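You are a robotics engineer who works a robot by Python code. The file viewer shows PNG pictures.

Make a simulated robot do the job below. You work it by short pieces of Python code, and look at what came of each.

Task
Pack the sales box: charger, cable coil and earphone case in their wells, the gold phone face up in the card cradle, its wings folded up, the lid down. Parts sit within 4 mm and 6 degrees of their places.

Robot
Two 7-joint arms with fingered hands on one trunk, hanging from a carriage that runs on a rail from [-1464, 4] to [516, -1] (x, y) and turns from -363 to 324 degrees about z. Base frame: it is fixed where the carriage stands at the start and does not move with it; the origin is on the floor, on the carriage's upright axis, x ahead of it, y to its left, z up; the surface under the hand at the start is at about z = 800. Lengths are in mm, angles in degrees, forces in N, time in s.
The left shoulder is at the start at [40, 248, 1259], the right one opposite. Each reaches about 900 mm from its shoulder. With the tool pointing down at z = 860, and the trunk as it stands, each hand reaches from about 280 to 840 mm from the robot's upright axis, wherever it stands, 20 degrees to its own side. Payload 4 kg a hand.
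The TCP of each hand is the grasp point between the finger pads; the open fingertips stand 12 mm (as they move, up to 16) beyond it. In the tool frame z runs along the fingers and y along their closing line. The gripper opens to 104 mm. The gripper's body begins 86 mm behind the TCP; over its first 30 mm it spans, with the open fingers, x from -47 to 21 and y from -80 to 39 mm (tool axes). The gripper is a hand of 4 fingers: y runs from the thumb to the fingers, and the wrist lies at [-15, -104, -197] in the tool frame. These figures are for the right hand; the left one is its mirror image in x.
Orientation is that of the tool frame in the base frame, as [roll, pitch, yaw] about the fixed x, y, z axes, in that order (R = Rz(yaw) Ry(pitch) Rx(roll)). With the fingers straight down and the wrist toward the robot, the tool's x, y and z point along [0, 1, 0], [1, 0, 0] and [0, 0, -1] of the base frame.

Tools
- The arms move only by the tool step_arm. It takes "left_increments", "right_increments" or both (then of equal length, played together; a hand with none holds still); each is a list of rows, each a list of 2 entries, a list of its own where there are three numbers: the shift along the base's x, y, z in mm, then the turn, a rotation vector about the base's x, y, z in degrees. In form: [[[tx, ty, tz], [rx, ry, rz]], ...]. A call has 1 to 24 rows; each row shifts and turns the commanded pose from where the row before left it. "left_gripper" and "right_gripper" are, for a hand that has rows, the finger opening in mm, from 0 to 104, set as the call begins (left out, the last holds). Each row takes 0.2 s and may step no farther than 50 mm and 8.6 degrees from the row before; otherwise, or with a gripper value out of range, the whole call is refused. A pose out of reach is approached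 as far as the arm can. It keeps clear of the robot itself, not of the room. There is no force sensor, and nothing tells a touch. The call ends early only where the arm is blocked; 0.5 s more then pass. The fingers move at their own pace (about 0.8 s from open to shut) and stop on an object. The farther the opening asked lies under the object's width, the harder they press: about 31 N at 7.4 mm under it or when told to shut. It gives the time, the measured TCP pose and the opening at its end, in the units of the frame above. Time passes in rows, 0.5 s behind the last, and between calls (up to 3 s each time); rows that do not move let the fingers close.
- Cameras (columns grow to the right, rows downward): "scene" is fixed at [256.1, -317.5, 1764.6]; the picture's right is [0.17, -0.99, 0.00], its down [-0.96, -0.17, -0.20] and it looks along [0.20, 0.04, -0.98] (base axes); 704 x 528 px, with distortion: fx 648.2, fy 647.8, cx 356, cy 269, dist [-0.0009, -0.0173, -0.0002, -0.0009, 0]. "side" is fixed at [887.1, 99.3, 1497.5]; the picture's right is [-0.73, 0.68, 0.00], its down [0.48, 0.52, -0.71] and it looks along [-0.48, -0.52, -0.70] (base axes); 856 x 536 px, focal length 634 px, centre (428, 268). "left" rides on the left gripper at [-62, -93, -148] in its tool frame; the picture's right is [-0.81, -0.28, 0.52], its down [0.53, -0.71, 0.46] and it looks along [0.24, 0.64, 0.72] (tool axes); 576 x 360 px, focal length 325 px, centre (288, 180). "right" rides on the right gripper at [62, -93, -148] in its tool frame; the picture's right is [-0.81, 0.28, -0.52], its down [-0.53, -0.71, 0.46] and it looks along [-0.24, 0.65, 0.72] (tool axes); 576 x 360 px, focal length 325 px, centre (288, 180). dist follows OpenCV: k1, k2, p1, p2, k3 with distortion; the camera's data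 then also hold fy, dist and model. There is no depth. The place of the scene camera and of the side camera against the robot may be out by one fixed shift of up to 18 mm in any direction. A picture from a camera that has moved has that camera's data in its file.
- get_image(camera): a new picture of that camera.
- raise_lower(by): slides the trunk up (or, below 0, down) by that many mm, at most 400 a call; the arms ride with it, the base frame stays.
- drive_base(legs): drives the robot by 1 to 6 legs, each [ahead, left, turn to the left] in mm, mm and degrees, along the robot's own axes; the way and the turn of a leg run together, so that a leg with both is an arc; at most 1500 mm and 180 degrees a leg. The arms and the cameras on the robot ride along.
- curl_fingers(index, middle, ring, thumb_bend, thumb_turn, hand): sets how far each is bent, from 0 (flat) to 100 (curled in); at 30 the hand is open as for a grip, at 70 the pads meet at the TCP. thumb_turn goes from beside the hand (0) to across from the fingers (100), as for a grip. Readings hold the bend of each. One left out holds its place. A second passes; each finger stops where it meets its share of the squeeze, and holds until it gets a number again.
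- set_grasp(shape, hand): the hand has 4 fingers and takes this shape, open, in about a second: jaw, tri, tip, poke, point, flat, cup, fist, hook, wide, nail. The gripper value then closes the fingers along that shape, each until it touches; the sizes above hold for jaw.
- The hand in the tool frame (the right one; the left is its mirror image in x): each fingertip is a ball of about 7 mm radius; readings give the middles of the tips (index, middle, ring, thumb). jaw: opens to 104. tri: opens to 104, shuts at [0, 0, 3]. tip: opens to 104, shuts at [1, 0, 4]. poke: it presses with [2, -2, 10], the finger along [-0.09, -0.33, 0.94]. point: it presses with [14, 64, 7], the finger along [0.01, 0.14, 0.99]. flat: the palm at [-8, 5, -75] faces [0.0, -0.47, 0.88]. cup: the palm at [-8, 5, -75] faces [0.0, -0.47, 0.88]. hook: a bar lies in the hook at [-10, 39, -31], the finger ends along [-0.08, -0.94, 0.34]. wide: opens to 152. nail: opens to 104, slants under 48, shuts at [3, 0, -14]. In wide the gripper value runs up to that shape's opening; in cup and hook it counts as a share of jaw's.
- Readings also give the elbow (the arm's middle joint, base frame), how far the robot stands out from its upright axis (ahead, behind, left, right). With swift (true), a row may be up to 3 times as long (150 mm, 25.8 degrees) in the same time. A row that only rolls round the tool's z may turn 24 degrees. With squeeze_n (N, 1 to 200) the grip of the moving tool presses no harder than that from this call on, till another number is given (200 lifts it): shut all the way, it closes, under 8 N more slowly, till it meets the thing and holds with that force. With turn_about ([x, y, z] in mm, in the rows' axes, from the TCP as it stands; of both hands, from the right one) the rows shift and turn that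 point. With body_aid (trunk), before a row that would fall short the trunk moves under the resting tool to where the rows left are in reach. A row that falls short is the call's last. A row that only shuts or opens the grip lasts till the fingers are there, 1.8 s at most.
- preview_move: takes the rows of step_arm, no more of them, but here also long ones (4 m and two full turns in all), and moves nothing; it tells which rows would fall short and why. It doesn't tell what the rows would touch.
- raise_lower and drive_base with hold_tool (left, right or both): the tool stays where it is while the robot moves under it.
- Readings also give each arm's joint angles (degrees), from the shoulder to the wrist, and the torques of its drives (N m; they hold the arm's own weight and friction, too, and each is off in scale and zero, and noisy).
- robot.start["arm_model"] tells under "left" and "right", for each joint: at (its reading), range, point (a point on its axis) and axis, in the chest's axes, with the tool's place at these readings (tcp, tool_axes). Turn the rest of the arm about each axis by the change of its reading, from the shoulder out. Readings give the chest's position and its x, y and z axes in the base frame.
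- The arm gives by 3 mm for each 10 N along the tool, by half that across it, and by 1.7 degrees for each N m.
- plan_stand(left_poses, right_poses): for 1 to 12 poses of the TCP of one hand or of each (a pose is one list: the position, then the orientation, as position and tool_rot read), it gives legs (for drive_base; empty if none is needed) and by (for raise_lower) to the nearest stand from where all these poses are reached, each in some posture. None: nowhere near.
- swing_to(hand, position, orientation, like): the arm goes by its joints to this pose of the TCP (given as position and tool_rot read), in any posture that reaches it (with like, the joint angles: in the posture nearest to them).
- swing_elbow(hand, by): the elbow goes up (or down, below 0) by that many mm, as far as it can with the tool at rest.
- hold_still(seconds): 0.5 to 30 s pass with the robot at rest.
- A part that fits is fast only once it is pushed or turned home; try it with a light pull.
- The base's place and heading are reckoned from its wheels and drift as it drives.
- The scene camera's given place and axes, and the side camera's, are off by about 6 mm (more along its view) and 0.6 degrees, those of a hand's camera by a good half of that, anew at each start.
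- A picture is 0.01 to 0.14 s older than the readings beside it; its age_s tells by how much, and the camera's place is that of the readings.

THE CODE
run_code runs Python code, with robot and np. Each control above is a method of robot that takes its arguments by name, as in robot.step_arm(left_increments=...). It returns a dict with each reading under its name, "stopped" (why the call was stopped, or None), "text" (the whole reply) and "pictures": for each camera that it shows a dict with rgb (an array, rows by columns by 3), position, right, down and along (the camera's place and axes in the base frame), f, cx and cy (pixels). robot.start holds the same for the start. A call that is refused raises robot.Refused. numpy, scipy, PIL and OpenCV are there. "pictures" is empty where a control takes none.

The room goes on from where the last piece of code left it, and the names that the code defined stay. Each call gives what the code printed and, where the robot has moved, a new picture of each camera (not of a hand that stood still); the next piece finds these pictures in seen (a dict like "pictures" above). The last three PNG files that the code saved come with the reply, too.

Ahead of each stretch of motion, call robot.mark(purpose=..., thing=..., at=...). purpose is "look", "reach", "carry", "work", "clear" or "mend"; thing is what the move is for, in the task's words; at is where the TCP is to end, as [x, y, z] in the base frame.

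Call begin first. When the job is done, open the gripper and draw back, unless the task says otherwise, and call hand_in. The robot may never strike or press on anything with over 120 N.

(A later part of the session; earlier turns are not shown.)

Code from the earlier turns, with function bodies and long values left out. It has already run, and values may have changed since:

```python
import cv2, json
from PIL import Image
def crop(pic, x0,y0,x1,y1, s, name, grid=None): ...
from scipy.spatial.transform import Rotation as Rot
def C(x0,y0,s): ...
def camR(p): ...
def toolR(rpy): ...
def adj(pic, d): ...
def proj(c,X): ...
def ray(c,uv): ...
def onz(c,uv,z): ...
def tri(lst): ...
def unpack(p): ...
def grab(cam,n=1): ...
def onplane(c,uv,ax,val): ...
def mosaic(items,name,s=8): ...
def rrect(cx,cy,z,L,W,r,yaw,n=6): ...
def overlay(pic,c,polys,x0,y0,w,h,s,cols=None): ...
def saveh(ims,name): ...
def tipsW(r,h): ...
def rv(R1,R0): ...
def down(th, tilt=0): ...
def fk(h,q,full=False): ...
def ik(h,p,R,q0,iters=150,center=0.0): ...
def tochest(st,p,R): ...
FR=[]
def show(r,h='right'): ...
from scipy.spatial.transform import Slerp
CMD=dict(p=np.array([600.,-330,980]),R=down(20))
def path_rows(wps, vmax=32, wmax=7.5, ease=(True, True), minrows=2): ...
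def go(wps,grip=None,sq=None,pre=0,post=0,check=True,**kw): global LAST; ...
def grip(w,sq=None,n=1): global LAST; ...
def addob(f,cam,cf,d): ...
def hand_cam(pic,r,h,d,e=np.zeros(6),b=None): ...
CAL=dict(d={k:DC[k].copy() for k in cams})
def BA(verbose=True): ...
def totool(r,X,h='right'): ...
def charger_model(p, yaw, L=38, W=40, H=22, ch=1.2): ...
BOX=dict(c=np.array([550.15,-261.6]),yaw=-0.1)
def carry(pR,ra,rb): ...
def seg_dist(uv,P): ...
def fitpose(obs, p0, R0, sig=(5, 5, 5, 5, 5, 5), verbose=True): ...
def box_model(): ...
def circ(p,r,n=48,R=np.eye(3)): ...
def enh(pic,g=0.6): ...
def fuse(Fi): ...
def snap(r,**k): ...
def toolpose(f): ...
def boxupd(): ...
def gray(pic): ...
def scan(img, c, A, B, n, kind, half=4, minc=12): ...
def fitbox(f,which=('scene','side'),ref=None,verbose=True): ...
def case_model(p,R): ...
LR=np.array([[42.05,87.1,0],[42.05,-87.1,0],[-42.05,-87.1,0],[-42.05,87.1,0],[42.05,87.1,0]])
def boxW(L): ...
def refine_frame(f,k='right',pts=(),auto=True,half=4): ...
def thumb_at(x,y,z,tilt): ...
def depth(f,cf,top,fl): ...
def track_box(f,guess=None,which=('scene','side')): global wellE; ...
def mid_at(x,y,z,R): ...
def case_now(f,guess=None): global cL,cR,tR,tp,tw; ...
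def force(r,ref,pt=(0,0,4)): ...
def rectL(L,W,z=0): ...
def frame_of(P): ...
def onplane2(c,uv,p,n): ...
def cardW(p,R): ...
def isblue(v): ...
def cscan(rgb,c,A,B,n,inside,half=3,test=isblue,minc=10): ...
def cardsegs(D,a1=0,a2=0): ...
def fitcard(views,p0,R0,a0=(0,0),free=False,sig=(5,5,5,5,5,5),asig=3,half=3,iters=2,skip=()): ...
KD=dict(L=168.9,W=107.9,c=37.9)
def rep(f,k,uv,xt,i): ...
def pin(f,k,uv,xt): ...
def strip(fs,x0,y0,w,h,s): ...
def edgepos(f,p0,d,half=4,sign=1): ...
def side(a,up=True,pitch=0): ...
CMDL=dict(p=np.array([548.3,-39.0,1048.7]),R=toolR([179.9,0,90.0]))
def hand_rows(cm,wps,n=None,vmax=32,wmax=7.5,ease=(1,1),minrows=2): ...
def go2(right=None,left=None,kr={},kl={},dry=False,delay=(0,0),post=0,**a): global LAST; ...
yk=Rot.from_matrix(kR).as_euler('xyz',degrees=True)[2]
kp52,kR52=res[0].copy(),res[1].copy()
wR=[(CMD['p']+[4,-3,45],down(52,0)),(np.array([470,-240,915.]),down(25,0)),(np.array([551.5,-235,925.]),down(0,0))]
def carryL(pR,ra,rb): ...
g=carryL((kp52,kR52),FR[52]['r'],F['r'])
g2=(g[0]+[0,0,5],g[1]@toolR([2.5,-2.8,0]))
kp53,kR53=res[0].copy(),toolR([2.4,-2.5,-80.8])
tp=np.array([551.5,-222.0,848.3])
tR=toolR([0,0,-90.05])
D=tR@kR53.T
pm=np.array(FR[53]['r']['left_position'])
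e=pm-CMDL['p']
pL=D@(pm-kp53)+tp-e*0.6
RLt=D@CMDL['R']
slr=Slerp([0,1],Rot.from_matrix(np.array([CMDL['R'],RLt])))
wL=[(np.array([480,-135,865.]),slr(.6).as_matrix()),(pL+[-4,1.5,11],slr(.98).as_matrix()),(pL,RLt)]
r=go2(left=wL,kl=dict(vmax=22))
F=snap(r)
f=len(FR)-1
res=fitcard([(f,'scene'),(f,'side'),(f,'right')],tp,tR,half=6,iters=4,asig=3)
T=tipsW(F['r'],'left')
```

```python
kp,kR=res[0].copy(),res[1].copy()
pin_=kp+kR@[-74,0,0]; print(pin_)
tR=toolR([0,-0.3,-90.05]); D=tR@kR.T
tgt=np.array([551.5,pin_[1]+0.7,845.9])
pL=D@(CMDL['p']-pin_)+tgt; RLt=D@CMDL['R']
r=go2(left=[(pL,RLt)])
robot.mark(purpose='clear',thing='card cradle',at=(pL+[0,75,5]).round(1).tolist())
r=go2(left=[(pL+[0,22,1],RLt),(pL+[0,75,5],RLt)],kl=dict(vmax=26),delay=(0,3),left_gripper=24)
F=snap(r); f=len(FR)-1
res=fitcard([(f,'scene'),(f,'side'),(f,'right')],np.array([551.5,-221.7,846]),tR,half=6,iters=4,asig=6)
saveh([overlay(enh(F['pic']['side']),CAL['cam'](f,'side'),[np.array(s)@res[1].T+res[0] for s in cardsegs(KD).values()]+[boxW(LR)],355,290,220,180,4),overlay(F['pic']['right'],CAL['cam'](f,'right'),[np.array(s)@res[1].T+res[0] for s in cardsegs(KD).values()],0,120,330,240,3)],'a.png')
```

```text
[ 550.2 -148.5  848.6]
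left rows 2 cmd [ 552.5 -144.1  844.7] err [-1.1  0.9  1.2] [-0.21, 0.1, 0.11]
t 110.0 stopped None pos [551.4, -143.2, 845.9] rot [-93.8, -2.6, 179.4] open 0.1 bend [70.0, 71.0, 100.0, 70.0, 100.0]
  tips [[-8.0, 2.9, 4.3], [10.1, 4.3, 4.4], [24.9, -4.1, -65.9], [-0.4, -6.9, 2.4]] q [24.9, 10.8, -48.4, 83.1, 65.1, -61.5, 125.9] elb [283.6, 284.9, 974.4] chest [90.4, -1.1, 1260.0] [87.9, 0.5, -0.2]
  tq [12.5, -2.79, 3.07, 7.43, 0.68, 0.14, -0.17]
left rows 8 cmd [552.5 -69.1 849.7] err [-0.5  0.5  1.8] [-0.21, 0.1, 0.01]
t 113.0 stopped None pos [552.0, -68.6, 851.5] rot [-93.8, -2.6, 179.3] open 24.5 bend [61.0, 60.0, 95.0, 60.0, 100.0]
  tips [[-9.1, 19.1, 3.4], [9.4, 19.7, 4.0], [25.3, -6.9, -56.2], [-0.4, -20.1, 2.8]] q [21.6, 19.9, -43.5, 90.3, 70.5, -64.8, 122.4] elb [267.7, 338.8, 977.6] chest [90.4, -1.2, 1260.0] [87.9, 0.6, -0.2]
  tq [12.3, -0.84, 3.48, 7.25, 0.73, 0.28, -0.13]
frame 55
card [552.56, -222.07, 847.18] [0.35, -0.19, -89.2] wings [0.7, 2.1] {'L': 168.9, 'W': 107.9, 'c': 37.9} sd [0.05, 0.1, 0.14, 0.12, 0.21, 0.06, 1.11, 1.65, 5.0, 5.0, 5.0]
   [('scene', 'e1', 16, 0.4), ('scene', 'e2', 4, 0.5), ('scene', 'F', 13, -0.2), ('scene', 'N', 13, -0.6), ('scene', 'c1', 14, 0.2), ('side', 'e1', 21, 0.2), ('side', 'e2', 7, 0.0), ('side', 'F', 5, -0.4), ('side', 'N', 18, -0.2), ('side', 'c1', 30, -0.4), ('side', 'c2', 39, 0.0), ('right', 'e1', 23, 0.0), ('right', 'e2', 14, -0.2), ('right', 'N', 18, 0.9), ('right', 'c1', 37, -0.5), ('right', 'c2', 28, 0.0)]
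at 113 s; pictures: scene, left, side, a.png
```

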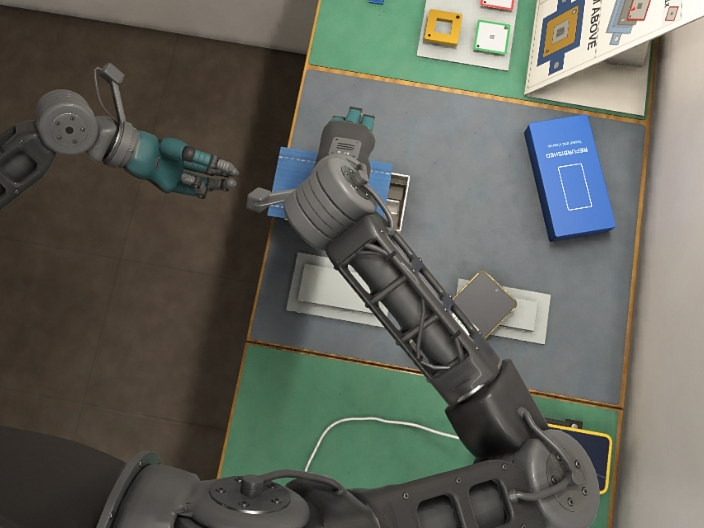

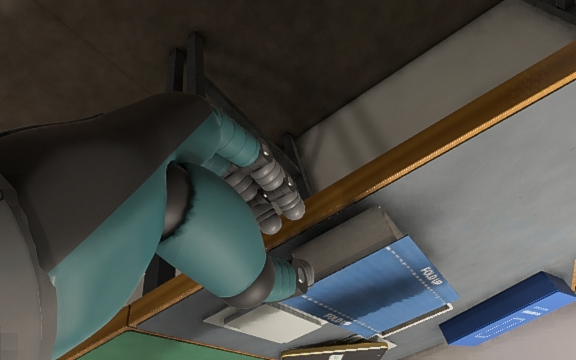

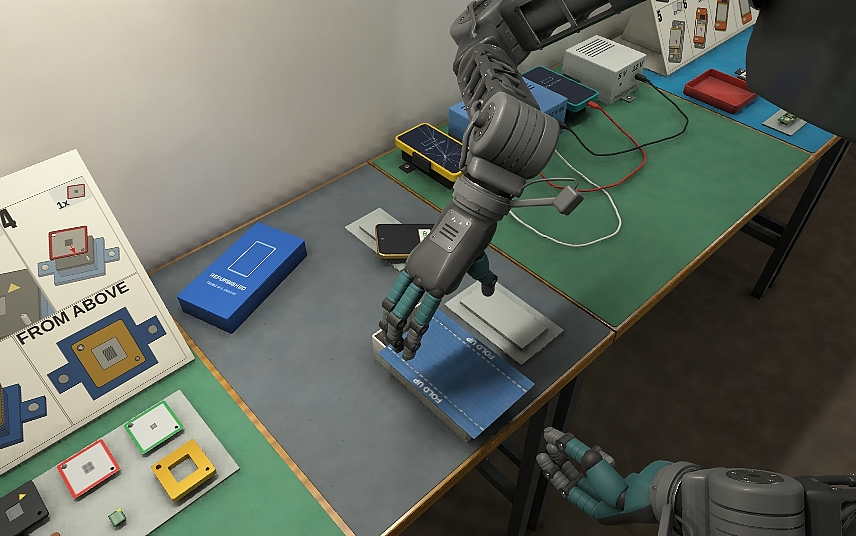

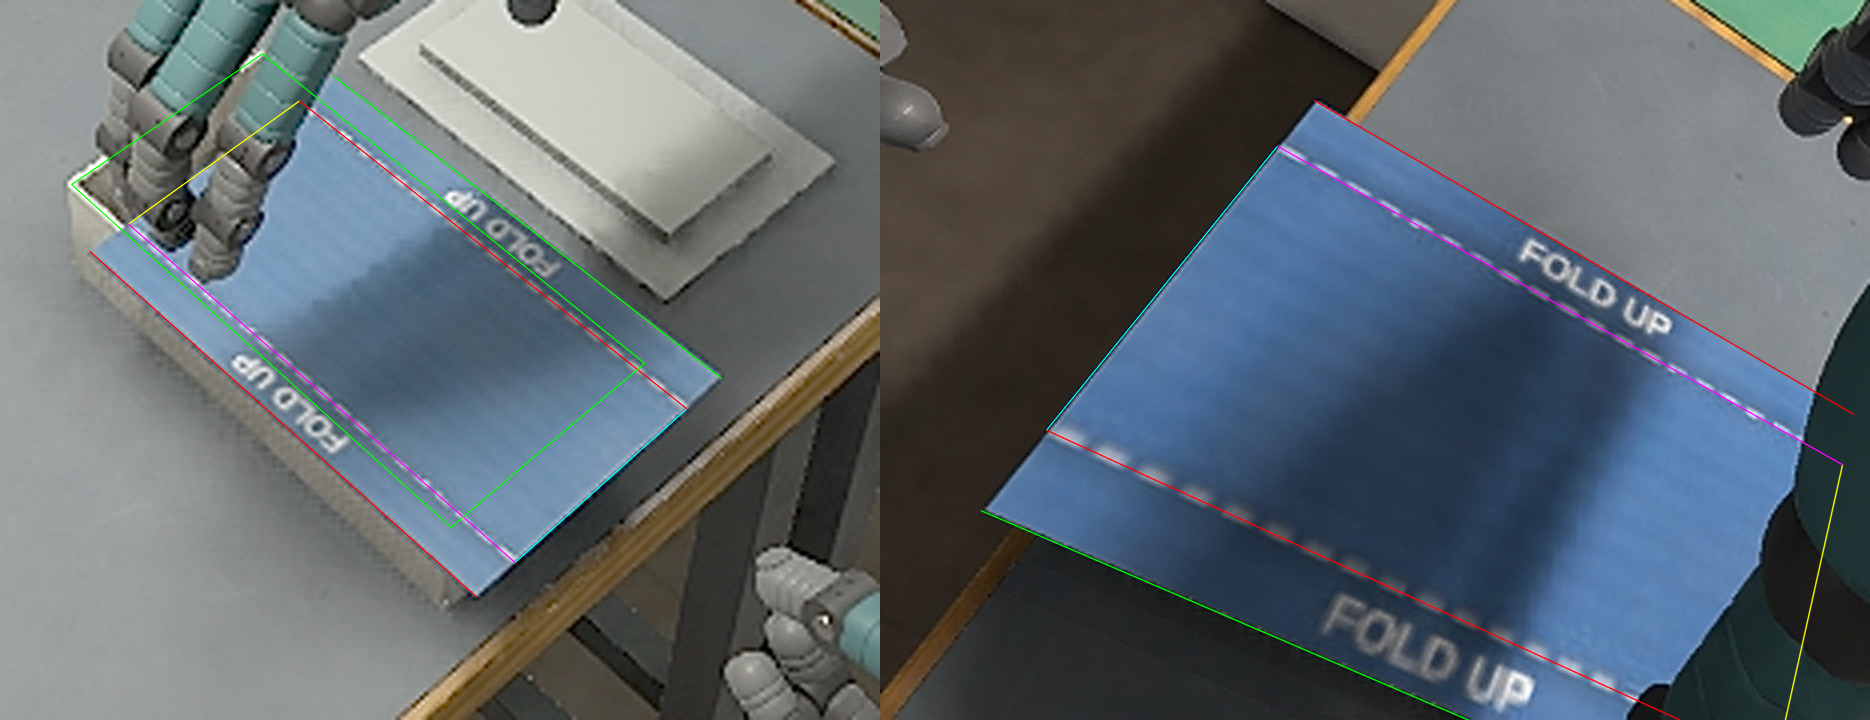

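```python
kp,kR=res[0].copy(),res[1].copy()
pg=np.array([552.0,-216.3,842.8])
robot.mark(purpose='reach',thing='card cradle',at=pg.tolist())
r=go([(pg+[0,-2,30],down(0.6)),(pg,down(0.8))],vmax=24)
print(tipsW(r,'right'))
F=snap(r); f=len(FR)-1
res=fitcard([(f,'scene'),(f,'side'),(f,'right')],kp,kR,half=4,iters=3,asig=6)
T=tipsW(F['r'],'right'); print((T-res[0])@res[1])
```

```text
rows 6 cmd [ 552.  -216.3  842.8] err [ 0.2 -0.5  0.2] [-0.0, 0.1, -0.2]
t 114.7 stopped None pos [552.2, -216.8, 843.0] rot [-179.9, 0.0, 90.6] open 120.4 bend [26.0, 26.0, 25.0, 1.0, 98.0]
  tips [[6.2, 67.0, -2.4], [-11.0, 66.5, 0.1], [-27.8, 67.4, -4.8], [0.0, -67.2, -3.9]] q [10.4, 48.7, -38.2, 121.2, 15.9, -69.2, 51.4] elb [196.6, -479.9, 1037.8] chest [90.4, -1.2, 1260.0] [87.9, 0.6, -0.2]
  tq [9.6, 7.13, 5.96, 6.57, -0.62, 0.49, 0.1]
[[ 619.1 -209.9  845.3]
 [ 618.8 -227.1  842.8]
 [ 619.9 -243.9  847.7]
 [ 485.  -217.5  847. ]]
frame 56
card [552.04, -222.1, 846.62] [0.53, -0.5, -89.04] wings [-0.4, 1.2] {'L': 168.9, 'W': 107.9, 'c': 37.9} sd [0.07, 0.08, 0.14, 0.1, 0.25, 0.06, 1.1, 1.78, 5.0, 5.0, 5.0]
   [('scene', 'e1', 16, -0.6), ('scene', 'e2', 4, -0.7), ('scene', 'F', 18, -0.4), ('scene', 'N', 18, -1.0), ('scene', 'c1', 19, -0.8), ('scene', 'c2', 11, -0.4), ('side', 'e1', 15, -0.0), ('side', 'e2', 6, 0.3), ('side', 'F', 12, -0.0), ('side', 'N', 18, 0.4), ('side', 'c1', 16, -0.7), ('side', 'c2', 8, -0.0), ('right', 'e1', 12, 0.1), ('right', 'e2', 7, 0.5), ('right', 'F', 10, 0.4), ('right', 'N', 18, 0.2), ('right', 'c1', 21, -0.0), ('right', 'c2', 16, 0.9)]
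[[-10.6  67.1  -1.9]
 [  6.6  66.4  -4.6]
 [ 23.5  67.3   0.1]
 [ -5.2 -67.1   1. ]]
at 115 s; pictures: scene, right, side
```

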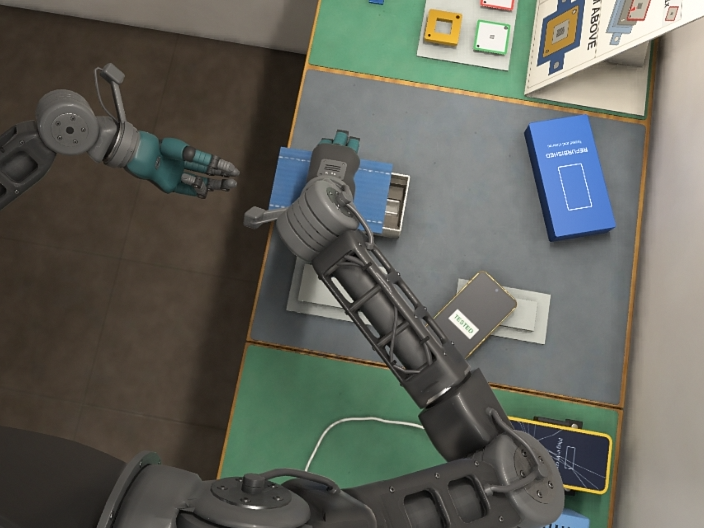

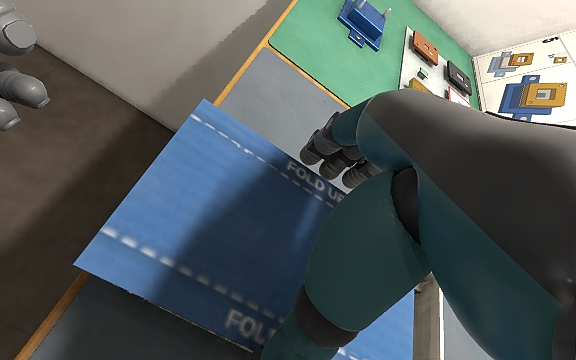

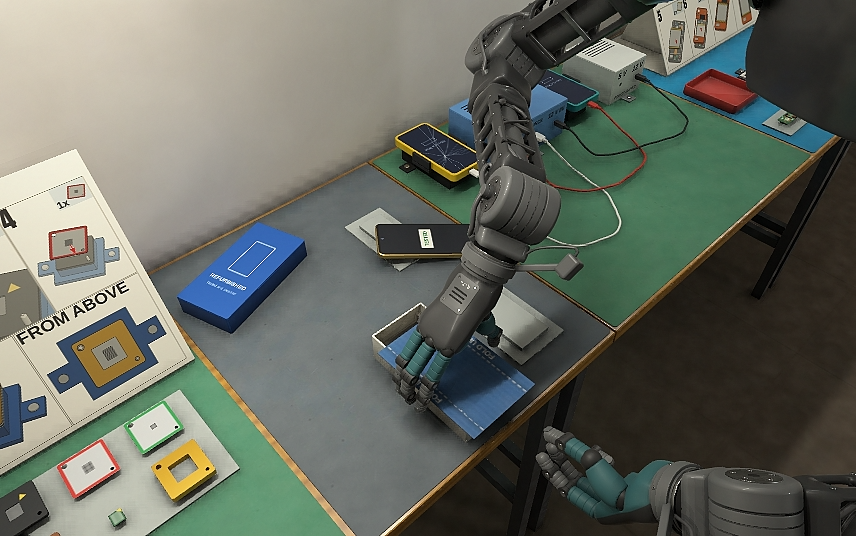

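```python
r=grip(97,sq=2)
F=snap(r); f=len(FR)-1
res=fitcard([(f,'scene'),(f,'side'),(f,'right')],res[0],res[1],half=5,iters=3,asig=10)
res_s=fitcard([(f,'scene'),(f,'side')],res[0],res[1],half=3,iters=2,asig=3)
T=tipsW(F['r'],'right'); print((T-res[0])@res[1])
saveh([overlay(enh(F['pic']['side']),CAL['cam'](f,'side'),[np.array(s)@res[1].T+res[0] for s in cardsegs(KD).values()]+[boxW(LR)],355,290,200,170,4),overlay(F['pic']['right'],CAL['cam'](f,'right'),[np.array(s)@res[1].T+res[0] for s in cardsegs(KD).values()]+[boxW(LR)],60,80,400,280,2)],'a.png')
```

```text
t 115.8 stopped None pos [552.7, -216.5, 843.4] rot [179.9, 0.0, 90.5] open 102.9 bend [30.0, 32.0, 32.0, 35.0, 98.0]
  tips [[5.8, 57.8, 2.8], [-11.7, 57.3, 3.6], [-27.0, 57.4, 1.3], [-0.6, -64.0, 0.2]] q [10.5, 48.7, -38.1, 121.3, 15.9, -69.2, 51.5] elb [196.6, -479.9, 1037.8] chest [90.6, -1.2, 1260.0] [87.9, 0.5, -0.2]
  tq [8.35, 6.61, 5.28, 5.8, -0.3, 0.13, -0.01]
  err [ 0.7 -0.2  0.6]
frame 57
card [549.92, -222.12, 847.42] [0.52, -0.13, -88.93] wings [-4.7, -0.1] {'L': 168.9, 'W': 107.9, 'c': 37.9} sd [0.07, 0.07, 0.13, 0.09, 0.24, 0.06, 1.04, 1.68, 5.0, 5.0, 5.0]
   [('scene', 'e1', 16, 0.2), ('scene', 'e2', 5, 0.4), ('scene', 'F', 18, -0.0), ('scene', 'N', 18, -0.4), ('scene', 'c1', 20, -0.0), ('scene', 'c2', 10, 0.3), ('side', 'e1', 17, 0.2), ('side', 'e2', 5, -0.0), ('side', 'F', 11, 0.0), ('side', 'N', 18, -0.0), ('side', 'c1', 17, -0.8), ('side', 'c2', 8, -0.0), ('right', 'e1', 11, 0.1), ('right', 'e2', 11, -0.2), ('right', 'F', 10, 0.3), ('right', 'N', 18, 0.1), ('right', 'c1', 16, -0.5), ('right', 'c2', 11, 0.3)]
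card [549.93, -222.08, 847.29] [0.16, -0.06, -88.95] wings [-2.4, -0.9] {'L': 168.9, 'W': 107.9, 'c': 37.9} sd [0.09, 0.1, 0.21, 0.14, 0.33, 0.08, 1.53, 1.83, 5.0, 5.0, 5.0]
   [('scene', 'e1', 16, 0.2), ('scene', 'e2', 5, 0.4), ('scene', 'F', 18, 0.1), ('scene', 'N', 18, -0.4), ('scene', 'c1', 20, -0.2), ('scene', 'c2', 10, 0.4), ('side', 'e1', 17, 0.1), ('side', 'e2', 6, -0.1), ('side', 'F', 11, 0.4), ('side', 'N', 18, 0.2), ('side', 'c1', 17, -0.4), ('side', 'c2', 8, -0.2)]
[[-10.7  61.1  -6.7]
 [  6.8  60.5  -7.5]
 [ 22.1  60.5  -5.3]
 [ -5.3 -60.7  -3.2]]
at 116 s; pictures: scene, right, side, a.png
```

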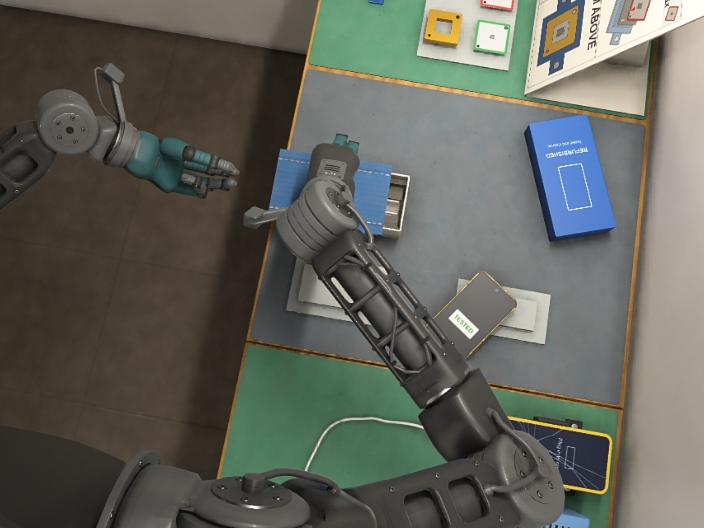

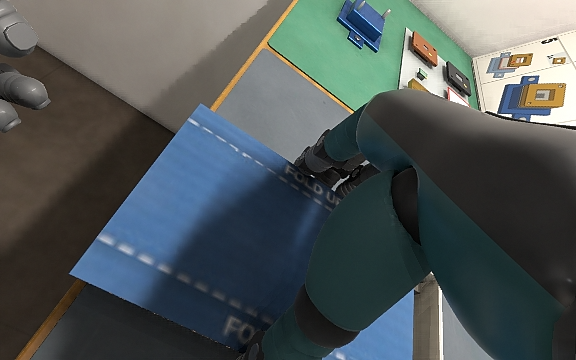

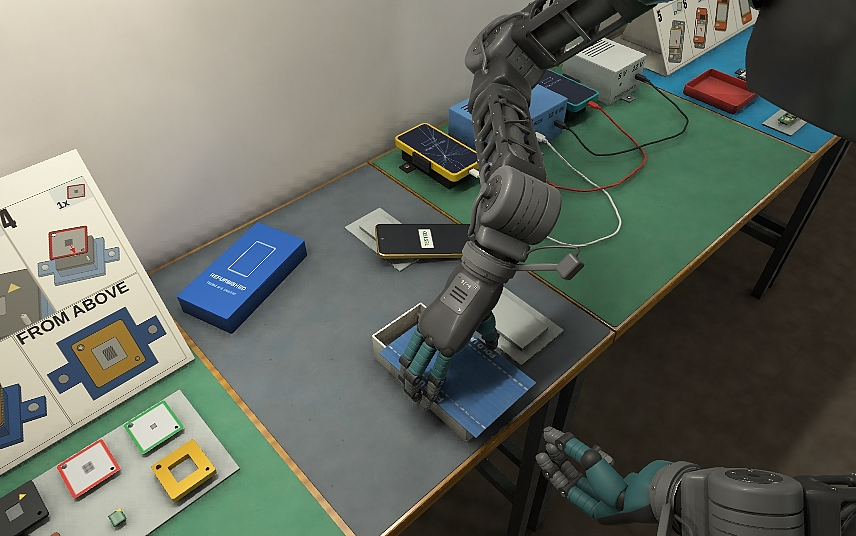

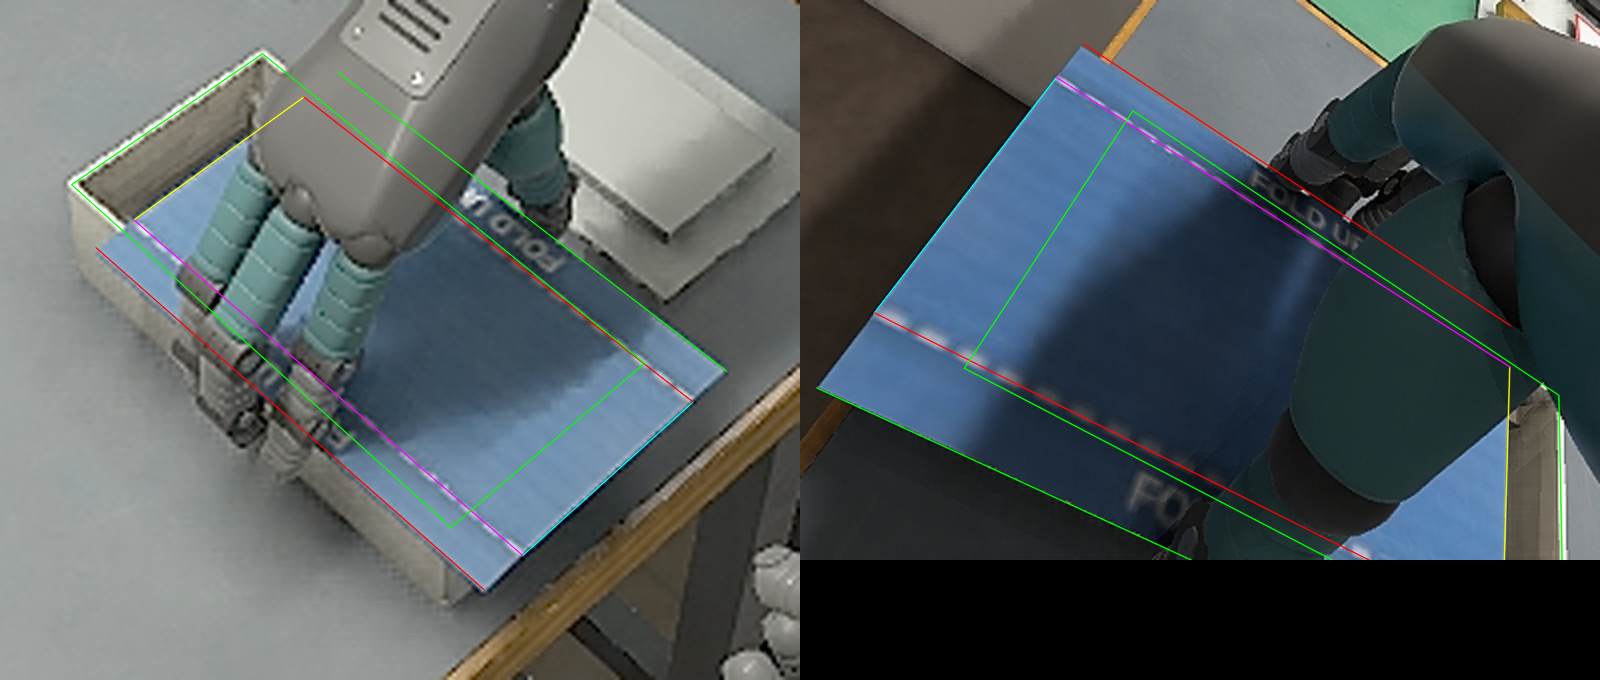

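```python
kp,kR=res[0].copy(),res[1].copy()
D=toolR([0,0,-1.1]); tp=np.array([551.5,-245.55,kp[2]+0.7])
pg=D@(CMD['p']-kp)+tp
robot.mark(purpose='carry',thing='card cradle',at=pg.round(1).tolist())
r=go([(CMD['p']*0.8+pg*0.2+[0,0,0.55],toolR([0,0,-0.2])@CMD['R']),(pg,D@CMD['R'])],vmax=8)
F=snap(r); f=len(FR)-1
res=fitcard([(f,'scene'),(f,'side'),(f,'right')],tp,D@kR,half=5,iters=3,asig=10)
res_s=fitcard([(f,'scene'),(f,'side')],res[0],res[1],half=3,iters=2,asig=3)
T=tipsW(F['r'],'right'); print((T-res[0])@res[1])
saveh([overlay(enh(F['pic']['side']),CAL['cam'](f,'side'),[np.array(s)@res[1].T+res[0] for s in cardsegs(KD).values()]+[boxW(LR)],355,290,180,160,5),overlay(F['pic']['scene'],CAL['cam'](f,'scene'),[],270,140,150,110,6)],'a.png')
Image.fromarray(overlay(enh(F['pic']['right']),CAL['cam'](f,'right'),[],60,80,400,280,4)).save('b.png')
Image.fromarray(overlay(enh(F['pic']['left']),CAL['cam'](f,'left'),[],280,190,200,170,6)).save('c.png')
```

```text
rows 5 cmd [ 553.7 -239.8  843.5] err [ 1.6  0.8 -0.1] [0.2, -0.0, -0.1]
t 117.1 stopped None pos [555.3, -239.0, 843.4] rot [180.0, -0.2, 89.6] open 102.9 bend [30.0, 32.0, 31.0, 34.0, 97.0]
  tips [[5.5, 59.5, 3.5], [-11.7, 57.3, 3.6], [-27.2, 58.0, -0.6], [-0.3, -63.2, -0.6]] q [9.9, 52.3, -36.9, 121.1, 18.3, -66.9, 52.3] elb [188.9, -494.4, 1055.7] chest [90.9, 0.4, 1258.4] [87.9, 0.6, -0.2]
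  tq [8.19, 8.09, 5.89, 4.85, -0.49, 0.12, 0.05]
frame 58
card [552.04, -243.97, 847.46] [0.42, -0.68, -89.37] wings [-5.4, 0.6] {'L': 168.9, 'W': 107.9, 'c': 37.9} sd [0.08, 0.14, 0.16, 0.12, 0.24, 0.08, 1.06, 1.62, 5.0, 5.0, 5.0]
   [('scene', 'e1', 17, 0.0), ('scene', 'e2', 4, -1.4), ('scene', 'F', 17, 4.3), ('scene', 'N', 17, -3.1), ('scene', 'c1', 19, -0.0), ('scene', 'c2', 9, -0.2), ('side', 'e1', 17, 0.2), ('side', 'e2', 7, -0.0), ('side', 'F', 9, 1.8), ('side', 'N', 17, -0.6), ('side', 'c1', 18, -0.6), ('side', 'c2', 9, 0.2), ('right', 'e1', 13, -0.1), ('right', 'e2', 11, 0.0), ('right', 'F', 7, 0.2), ('right', 'N', 10, 0.5), ('right', 'c1', 18, -0.3), ('right', 'c2', 12, 0.3)]
card [552.15, -243.45, 847.47] [0.17, -0.41, -89.31] wings [-4.6, -0.5] {'L': 168.9, 'W': 107.9, 'c': 37.9} sd [0.09, 0.21, 0.29, 0.21, 0.34, 0.08, 1.78, 1.78, 5.0, 5.0, 5.0]
   [('scene', 'e1', 17, 0.2), ('scene', 'e2', 4, -1.5), ('scene', 'F', 17, 4.8), ('scene', 'N', 17, -2.4), ('scene', 'c1', 20, 0.0), ('scene', 'c2', 11, 0.0), ('side', 'e1', 17, 0.2), ('side', 'e2', 7, -0.1), ('side', 'F', 9, 2.9), ('side', 'N', 17, 0.0), ('side', 'c1', 16, -0.5), ('side', 'c2', 10, -0.0)]
[[ -8.7  62.5  -7.6]
 [  8.4  60.   -7.9]
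 [ 24.   60.4  -4. ]
 [ -5.1 -60.2  -2.6]]
at 117 s; pictures: scene, right, side, a.png, b.png, c.png
```

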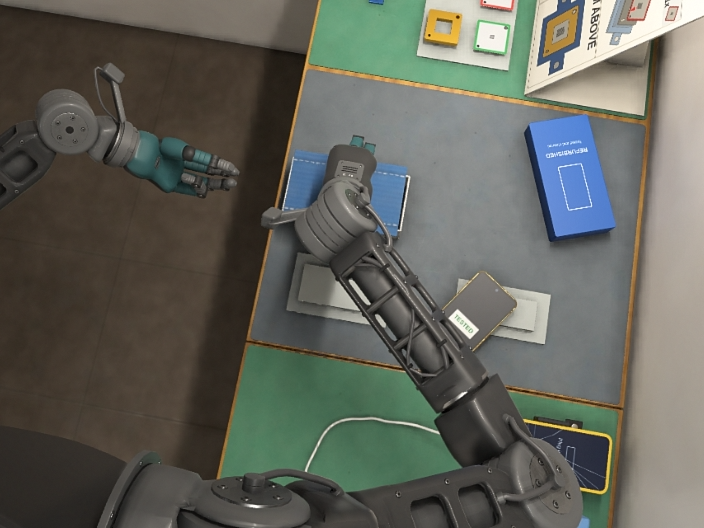

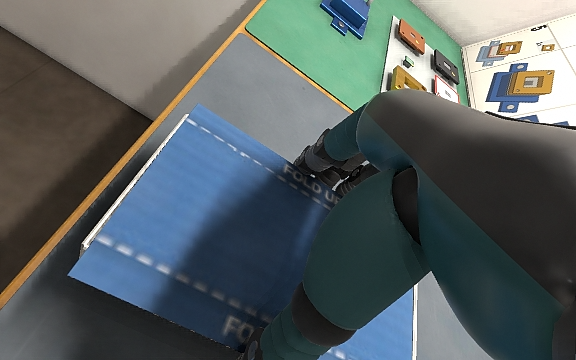

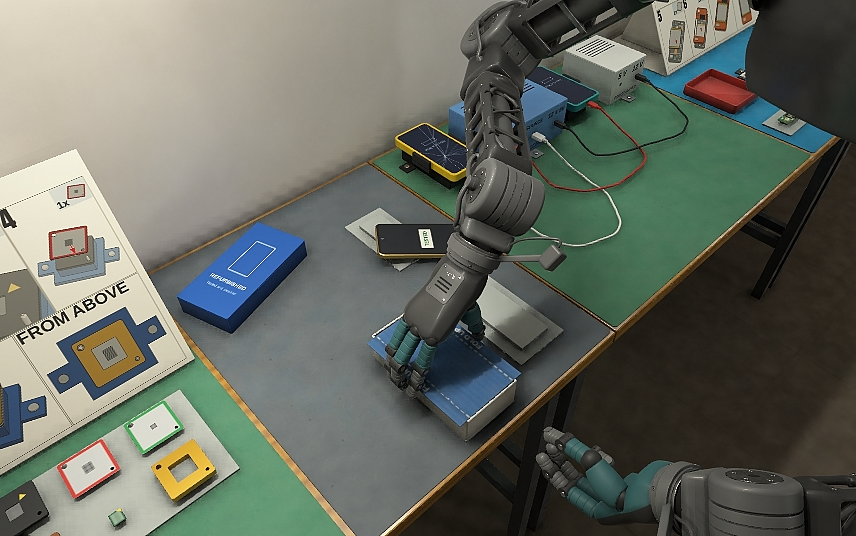

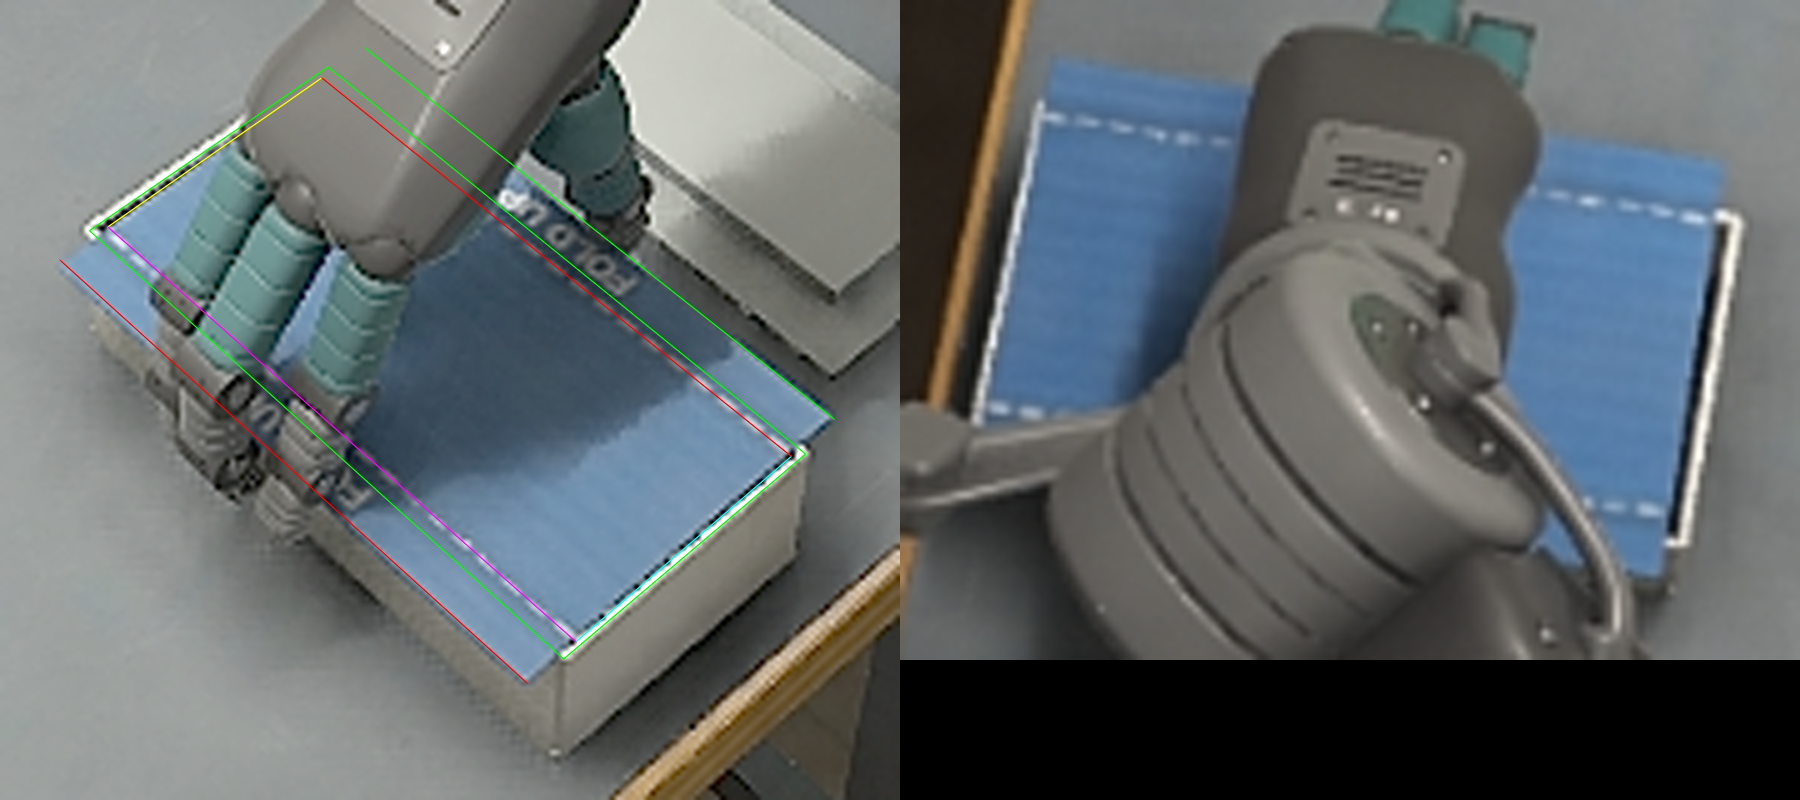

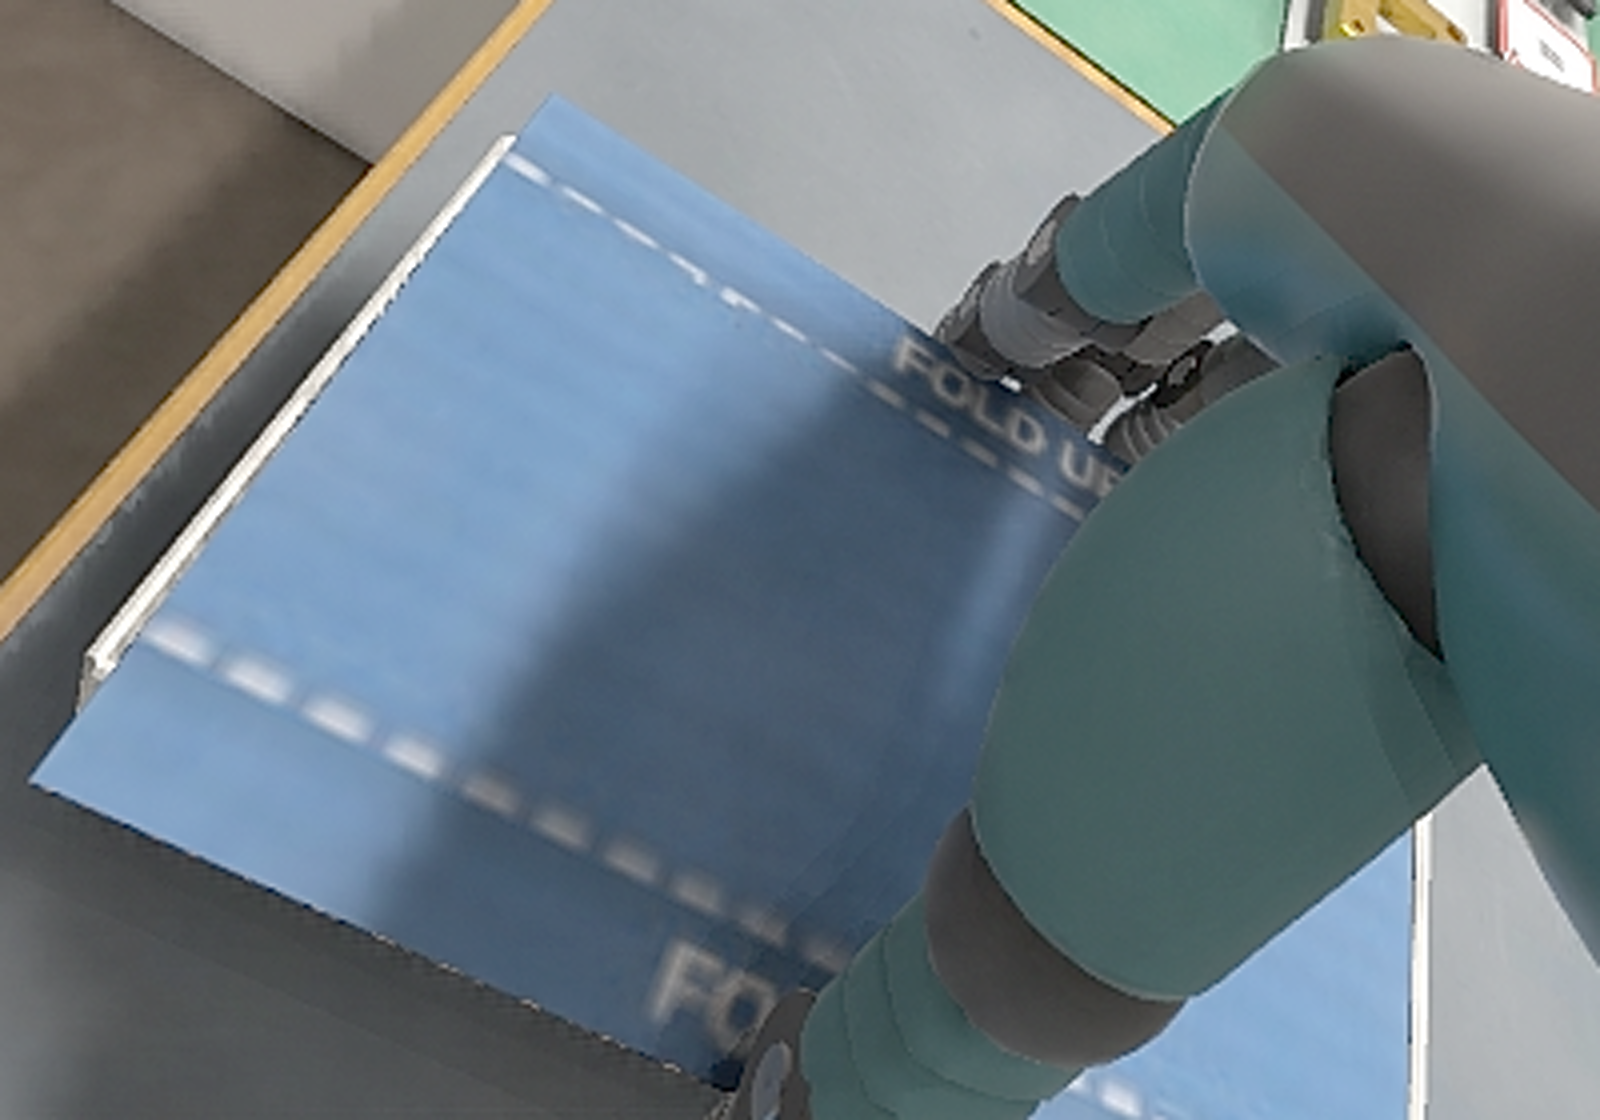

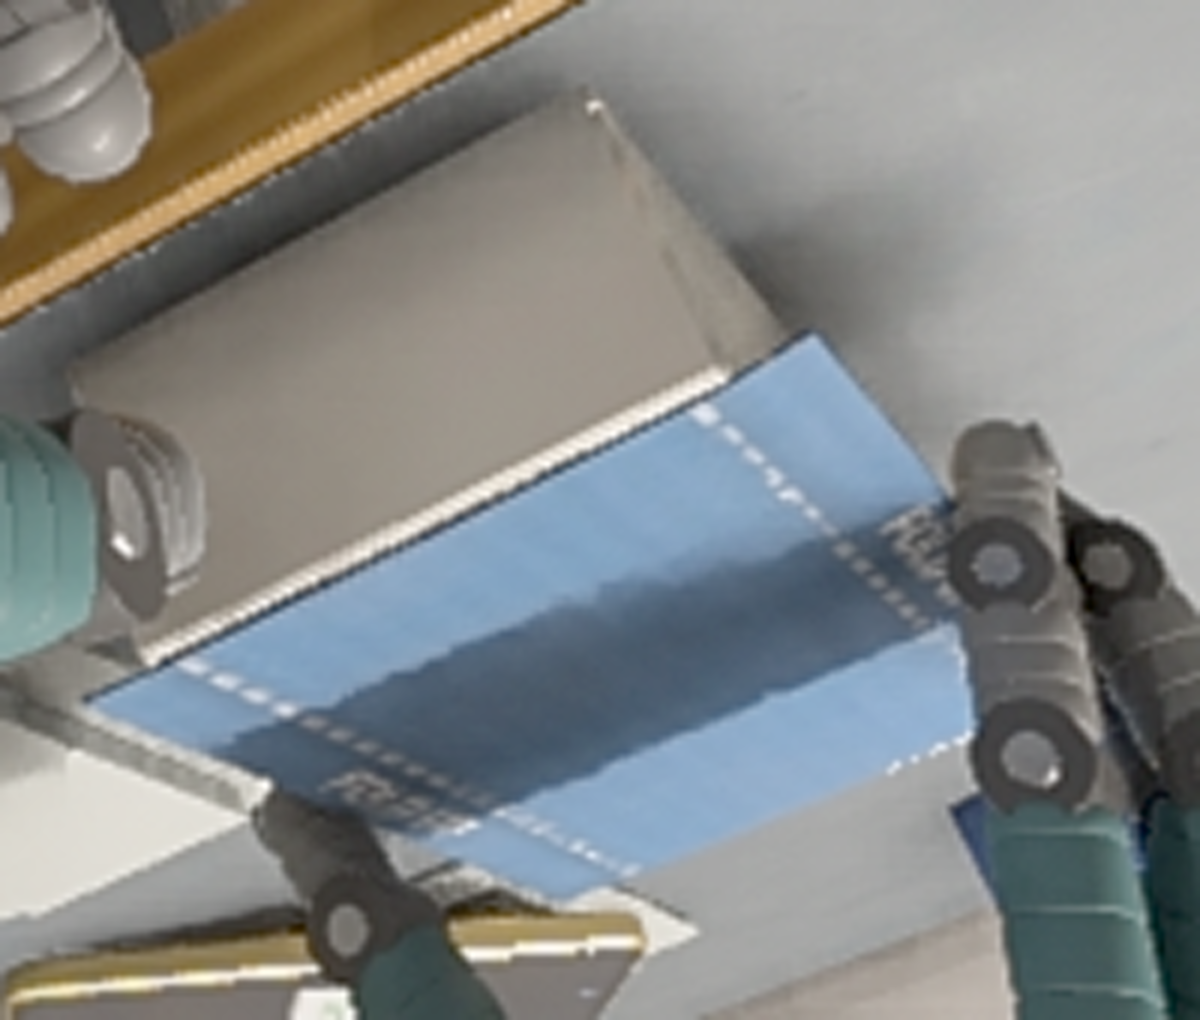

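```python
kp=np.array([552.0,-244.6,847.4])
D=toolR([0,0,-0.7]); tp=np.array([551.5,-245.6,847.4])
pg=D@(CMD['p']-kp)+tp
r=go([(pg,D@CMD['R'])],minrows=1)
F=snap(r); f=len(FR)-1
def rectify(f,k,x0,x1,y0,y1,z,s=10,g=0.8):
    c=CAL['cam'](f,k); X,Y=np.meshgrid(np.arange(x0,x1,1/s),np.arange(y0,y1,1/s),indexing='ij')
    uv=proj(c,np.c_[X.ravel(),Y.ravel(),np.full(X.size,z)]).reshape(X.shape+(2,)).astype(np.float32)-0.5
    im=cv2.remap(FR[f]['pic'][k]['rgb'],uv[...,0],uv[...,1],cv2.INTER_CUBIC)
    im=np.ascontiguousarray((255*(im/255.)**g).astype(np.uint8))
    for y in range(int(np.ceil(y0)),int(y1)):
        cv2.line(im,(int((y-y0)*s),0),(int((y-y0)*s),10 if y%5 else 22),(255,255,0),1)
        if y%10==0: cv2.putText(im,str(y),(int((y-y0)*s)-18,36),cv2.FONT_HERSHEY_SIMPLEX,0.45,(255,0,0),1)
    for x in range(int(np.ceil(x0)),int(x1)):
        cv2.line(im,(0,int((x-x0)*s)),(6 if x%5 else 14,int((x-x0)*s)),(255,255,0),1)
        if x%10==0: cv2.putText(im,str(x),(16,int((x-x0)*s)+4),cv2.FONT_HERSHEY_SIMPLEX,0.45,(255,0,0),1)
    return im
def ends(f,z=845.8):
    ims=[]
    for k in ('scene','side','right'):
        ims+=[rectify(f,k,490,613,-342,-318,z,9),rectify(f,k,490,613,-173,-149,z,9)]
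    return ims
saveh(ends(f),'a.png')
res=fitcard([(f,'scene'),(f,'side'),(f,'right')],tp,toolR([0,0,-90]),a0=(-4,0),half=3,iters=3,asig=10,skip=[(k,n) for k in('scene','side') for n in 'FN'])
```

```text
rows 2 cmd [ 553.3 -240.8  843.5] err [2.1 1.6 0.2] [0.2, -0.0, -0.0]
t 117.7 stopped None pos [555.4, -239.2, 843.7] rot [180.0, -0.2, 89.0] open 102.9 bend [30.0, 32.0, 31.0, 34.0, 97.0]
  tips [[5.5, 59.5, 3.5], [-11.7, 57.3, 3.6], [-27.2, 58.0, -0.6], [-1.3, -62.6, -0.3]] q [9.9, 52.2, -36.9, 121.1, 18.1, -67.3, 52.7] elb [189.6, -491.2, 1050.9] chest [90.8, 0.5, 1258.4] [87.9, 0.5, -0.2]
  tq [8.67, 7.39, 6.38, 5.51, -0.58, 0.21, 0.08]
frame 59
card [552.42, -244.7, 847.84] [0.23, -0.05, -89.75] wings [-5.7, 1.0] {'L': 168.9, 'W': 107.9, 'c': 37.9} sd [0.07, 0.12, 0.14, 0.12, 0.23, 0.07, 1.05, 1.75, 5.0, 5.0, 5.0]
   [('scene', 'e1', 17, 0.4), ('scene', 'e2', 4, -1.2), ('scene', 'c1', 21, 0.6), ('scene', 'c2', 9, 0.8), ('side', 'e1', 17, 0.6), ('side', 'e2', 7, -0.6), ('side', 'c1', 17, -0.4), ('side', 'c2', 11, -0.2), ('right', 'e1', 12, -0.1), ('right', 'e2', 11, -0.6), ('right', 'F', 10, 0.3), ('right', 'N', 17, -0.2), ('right', 'c1', 17, -0.3), ('right', 'c2', 12, -0.1)]
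at 118 s; pictures: scene, side, a.png
```

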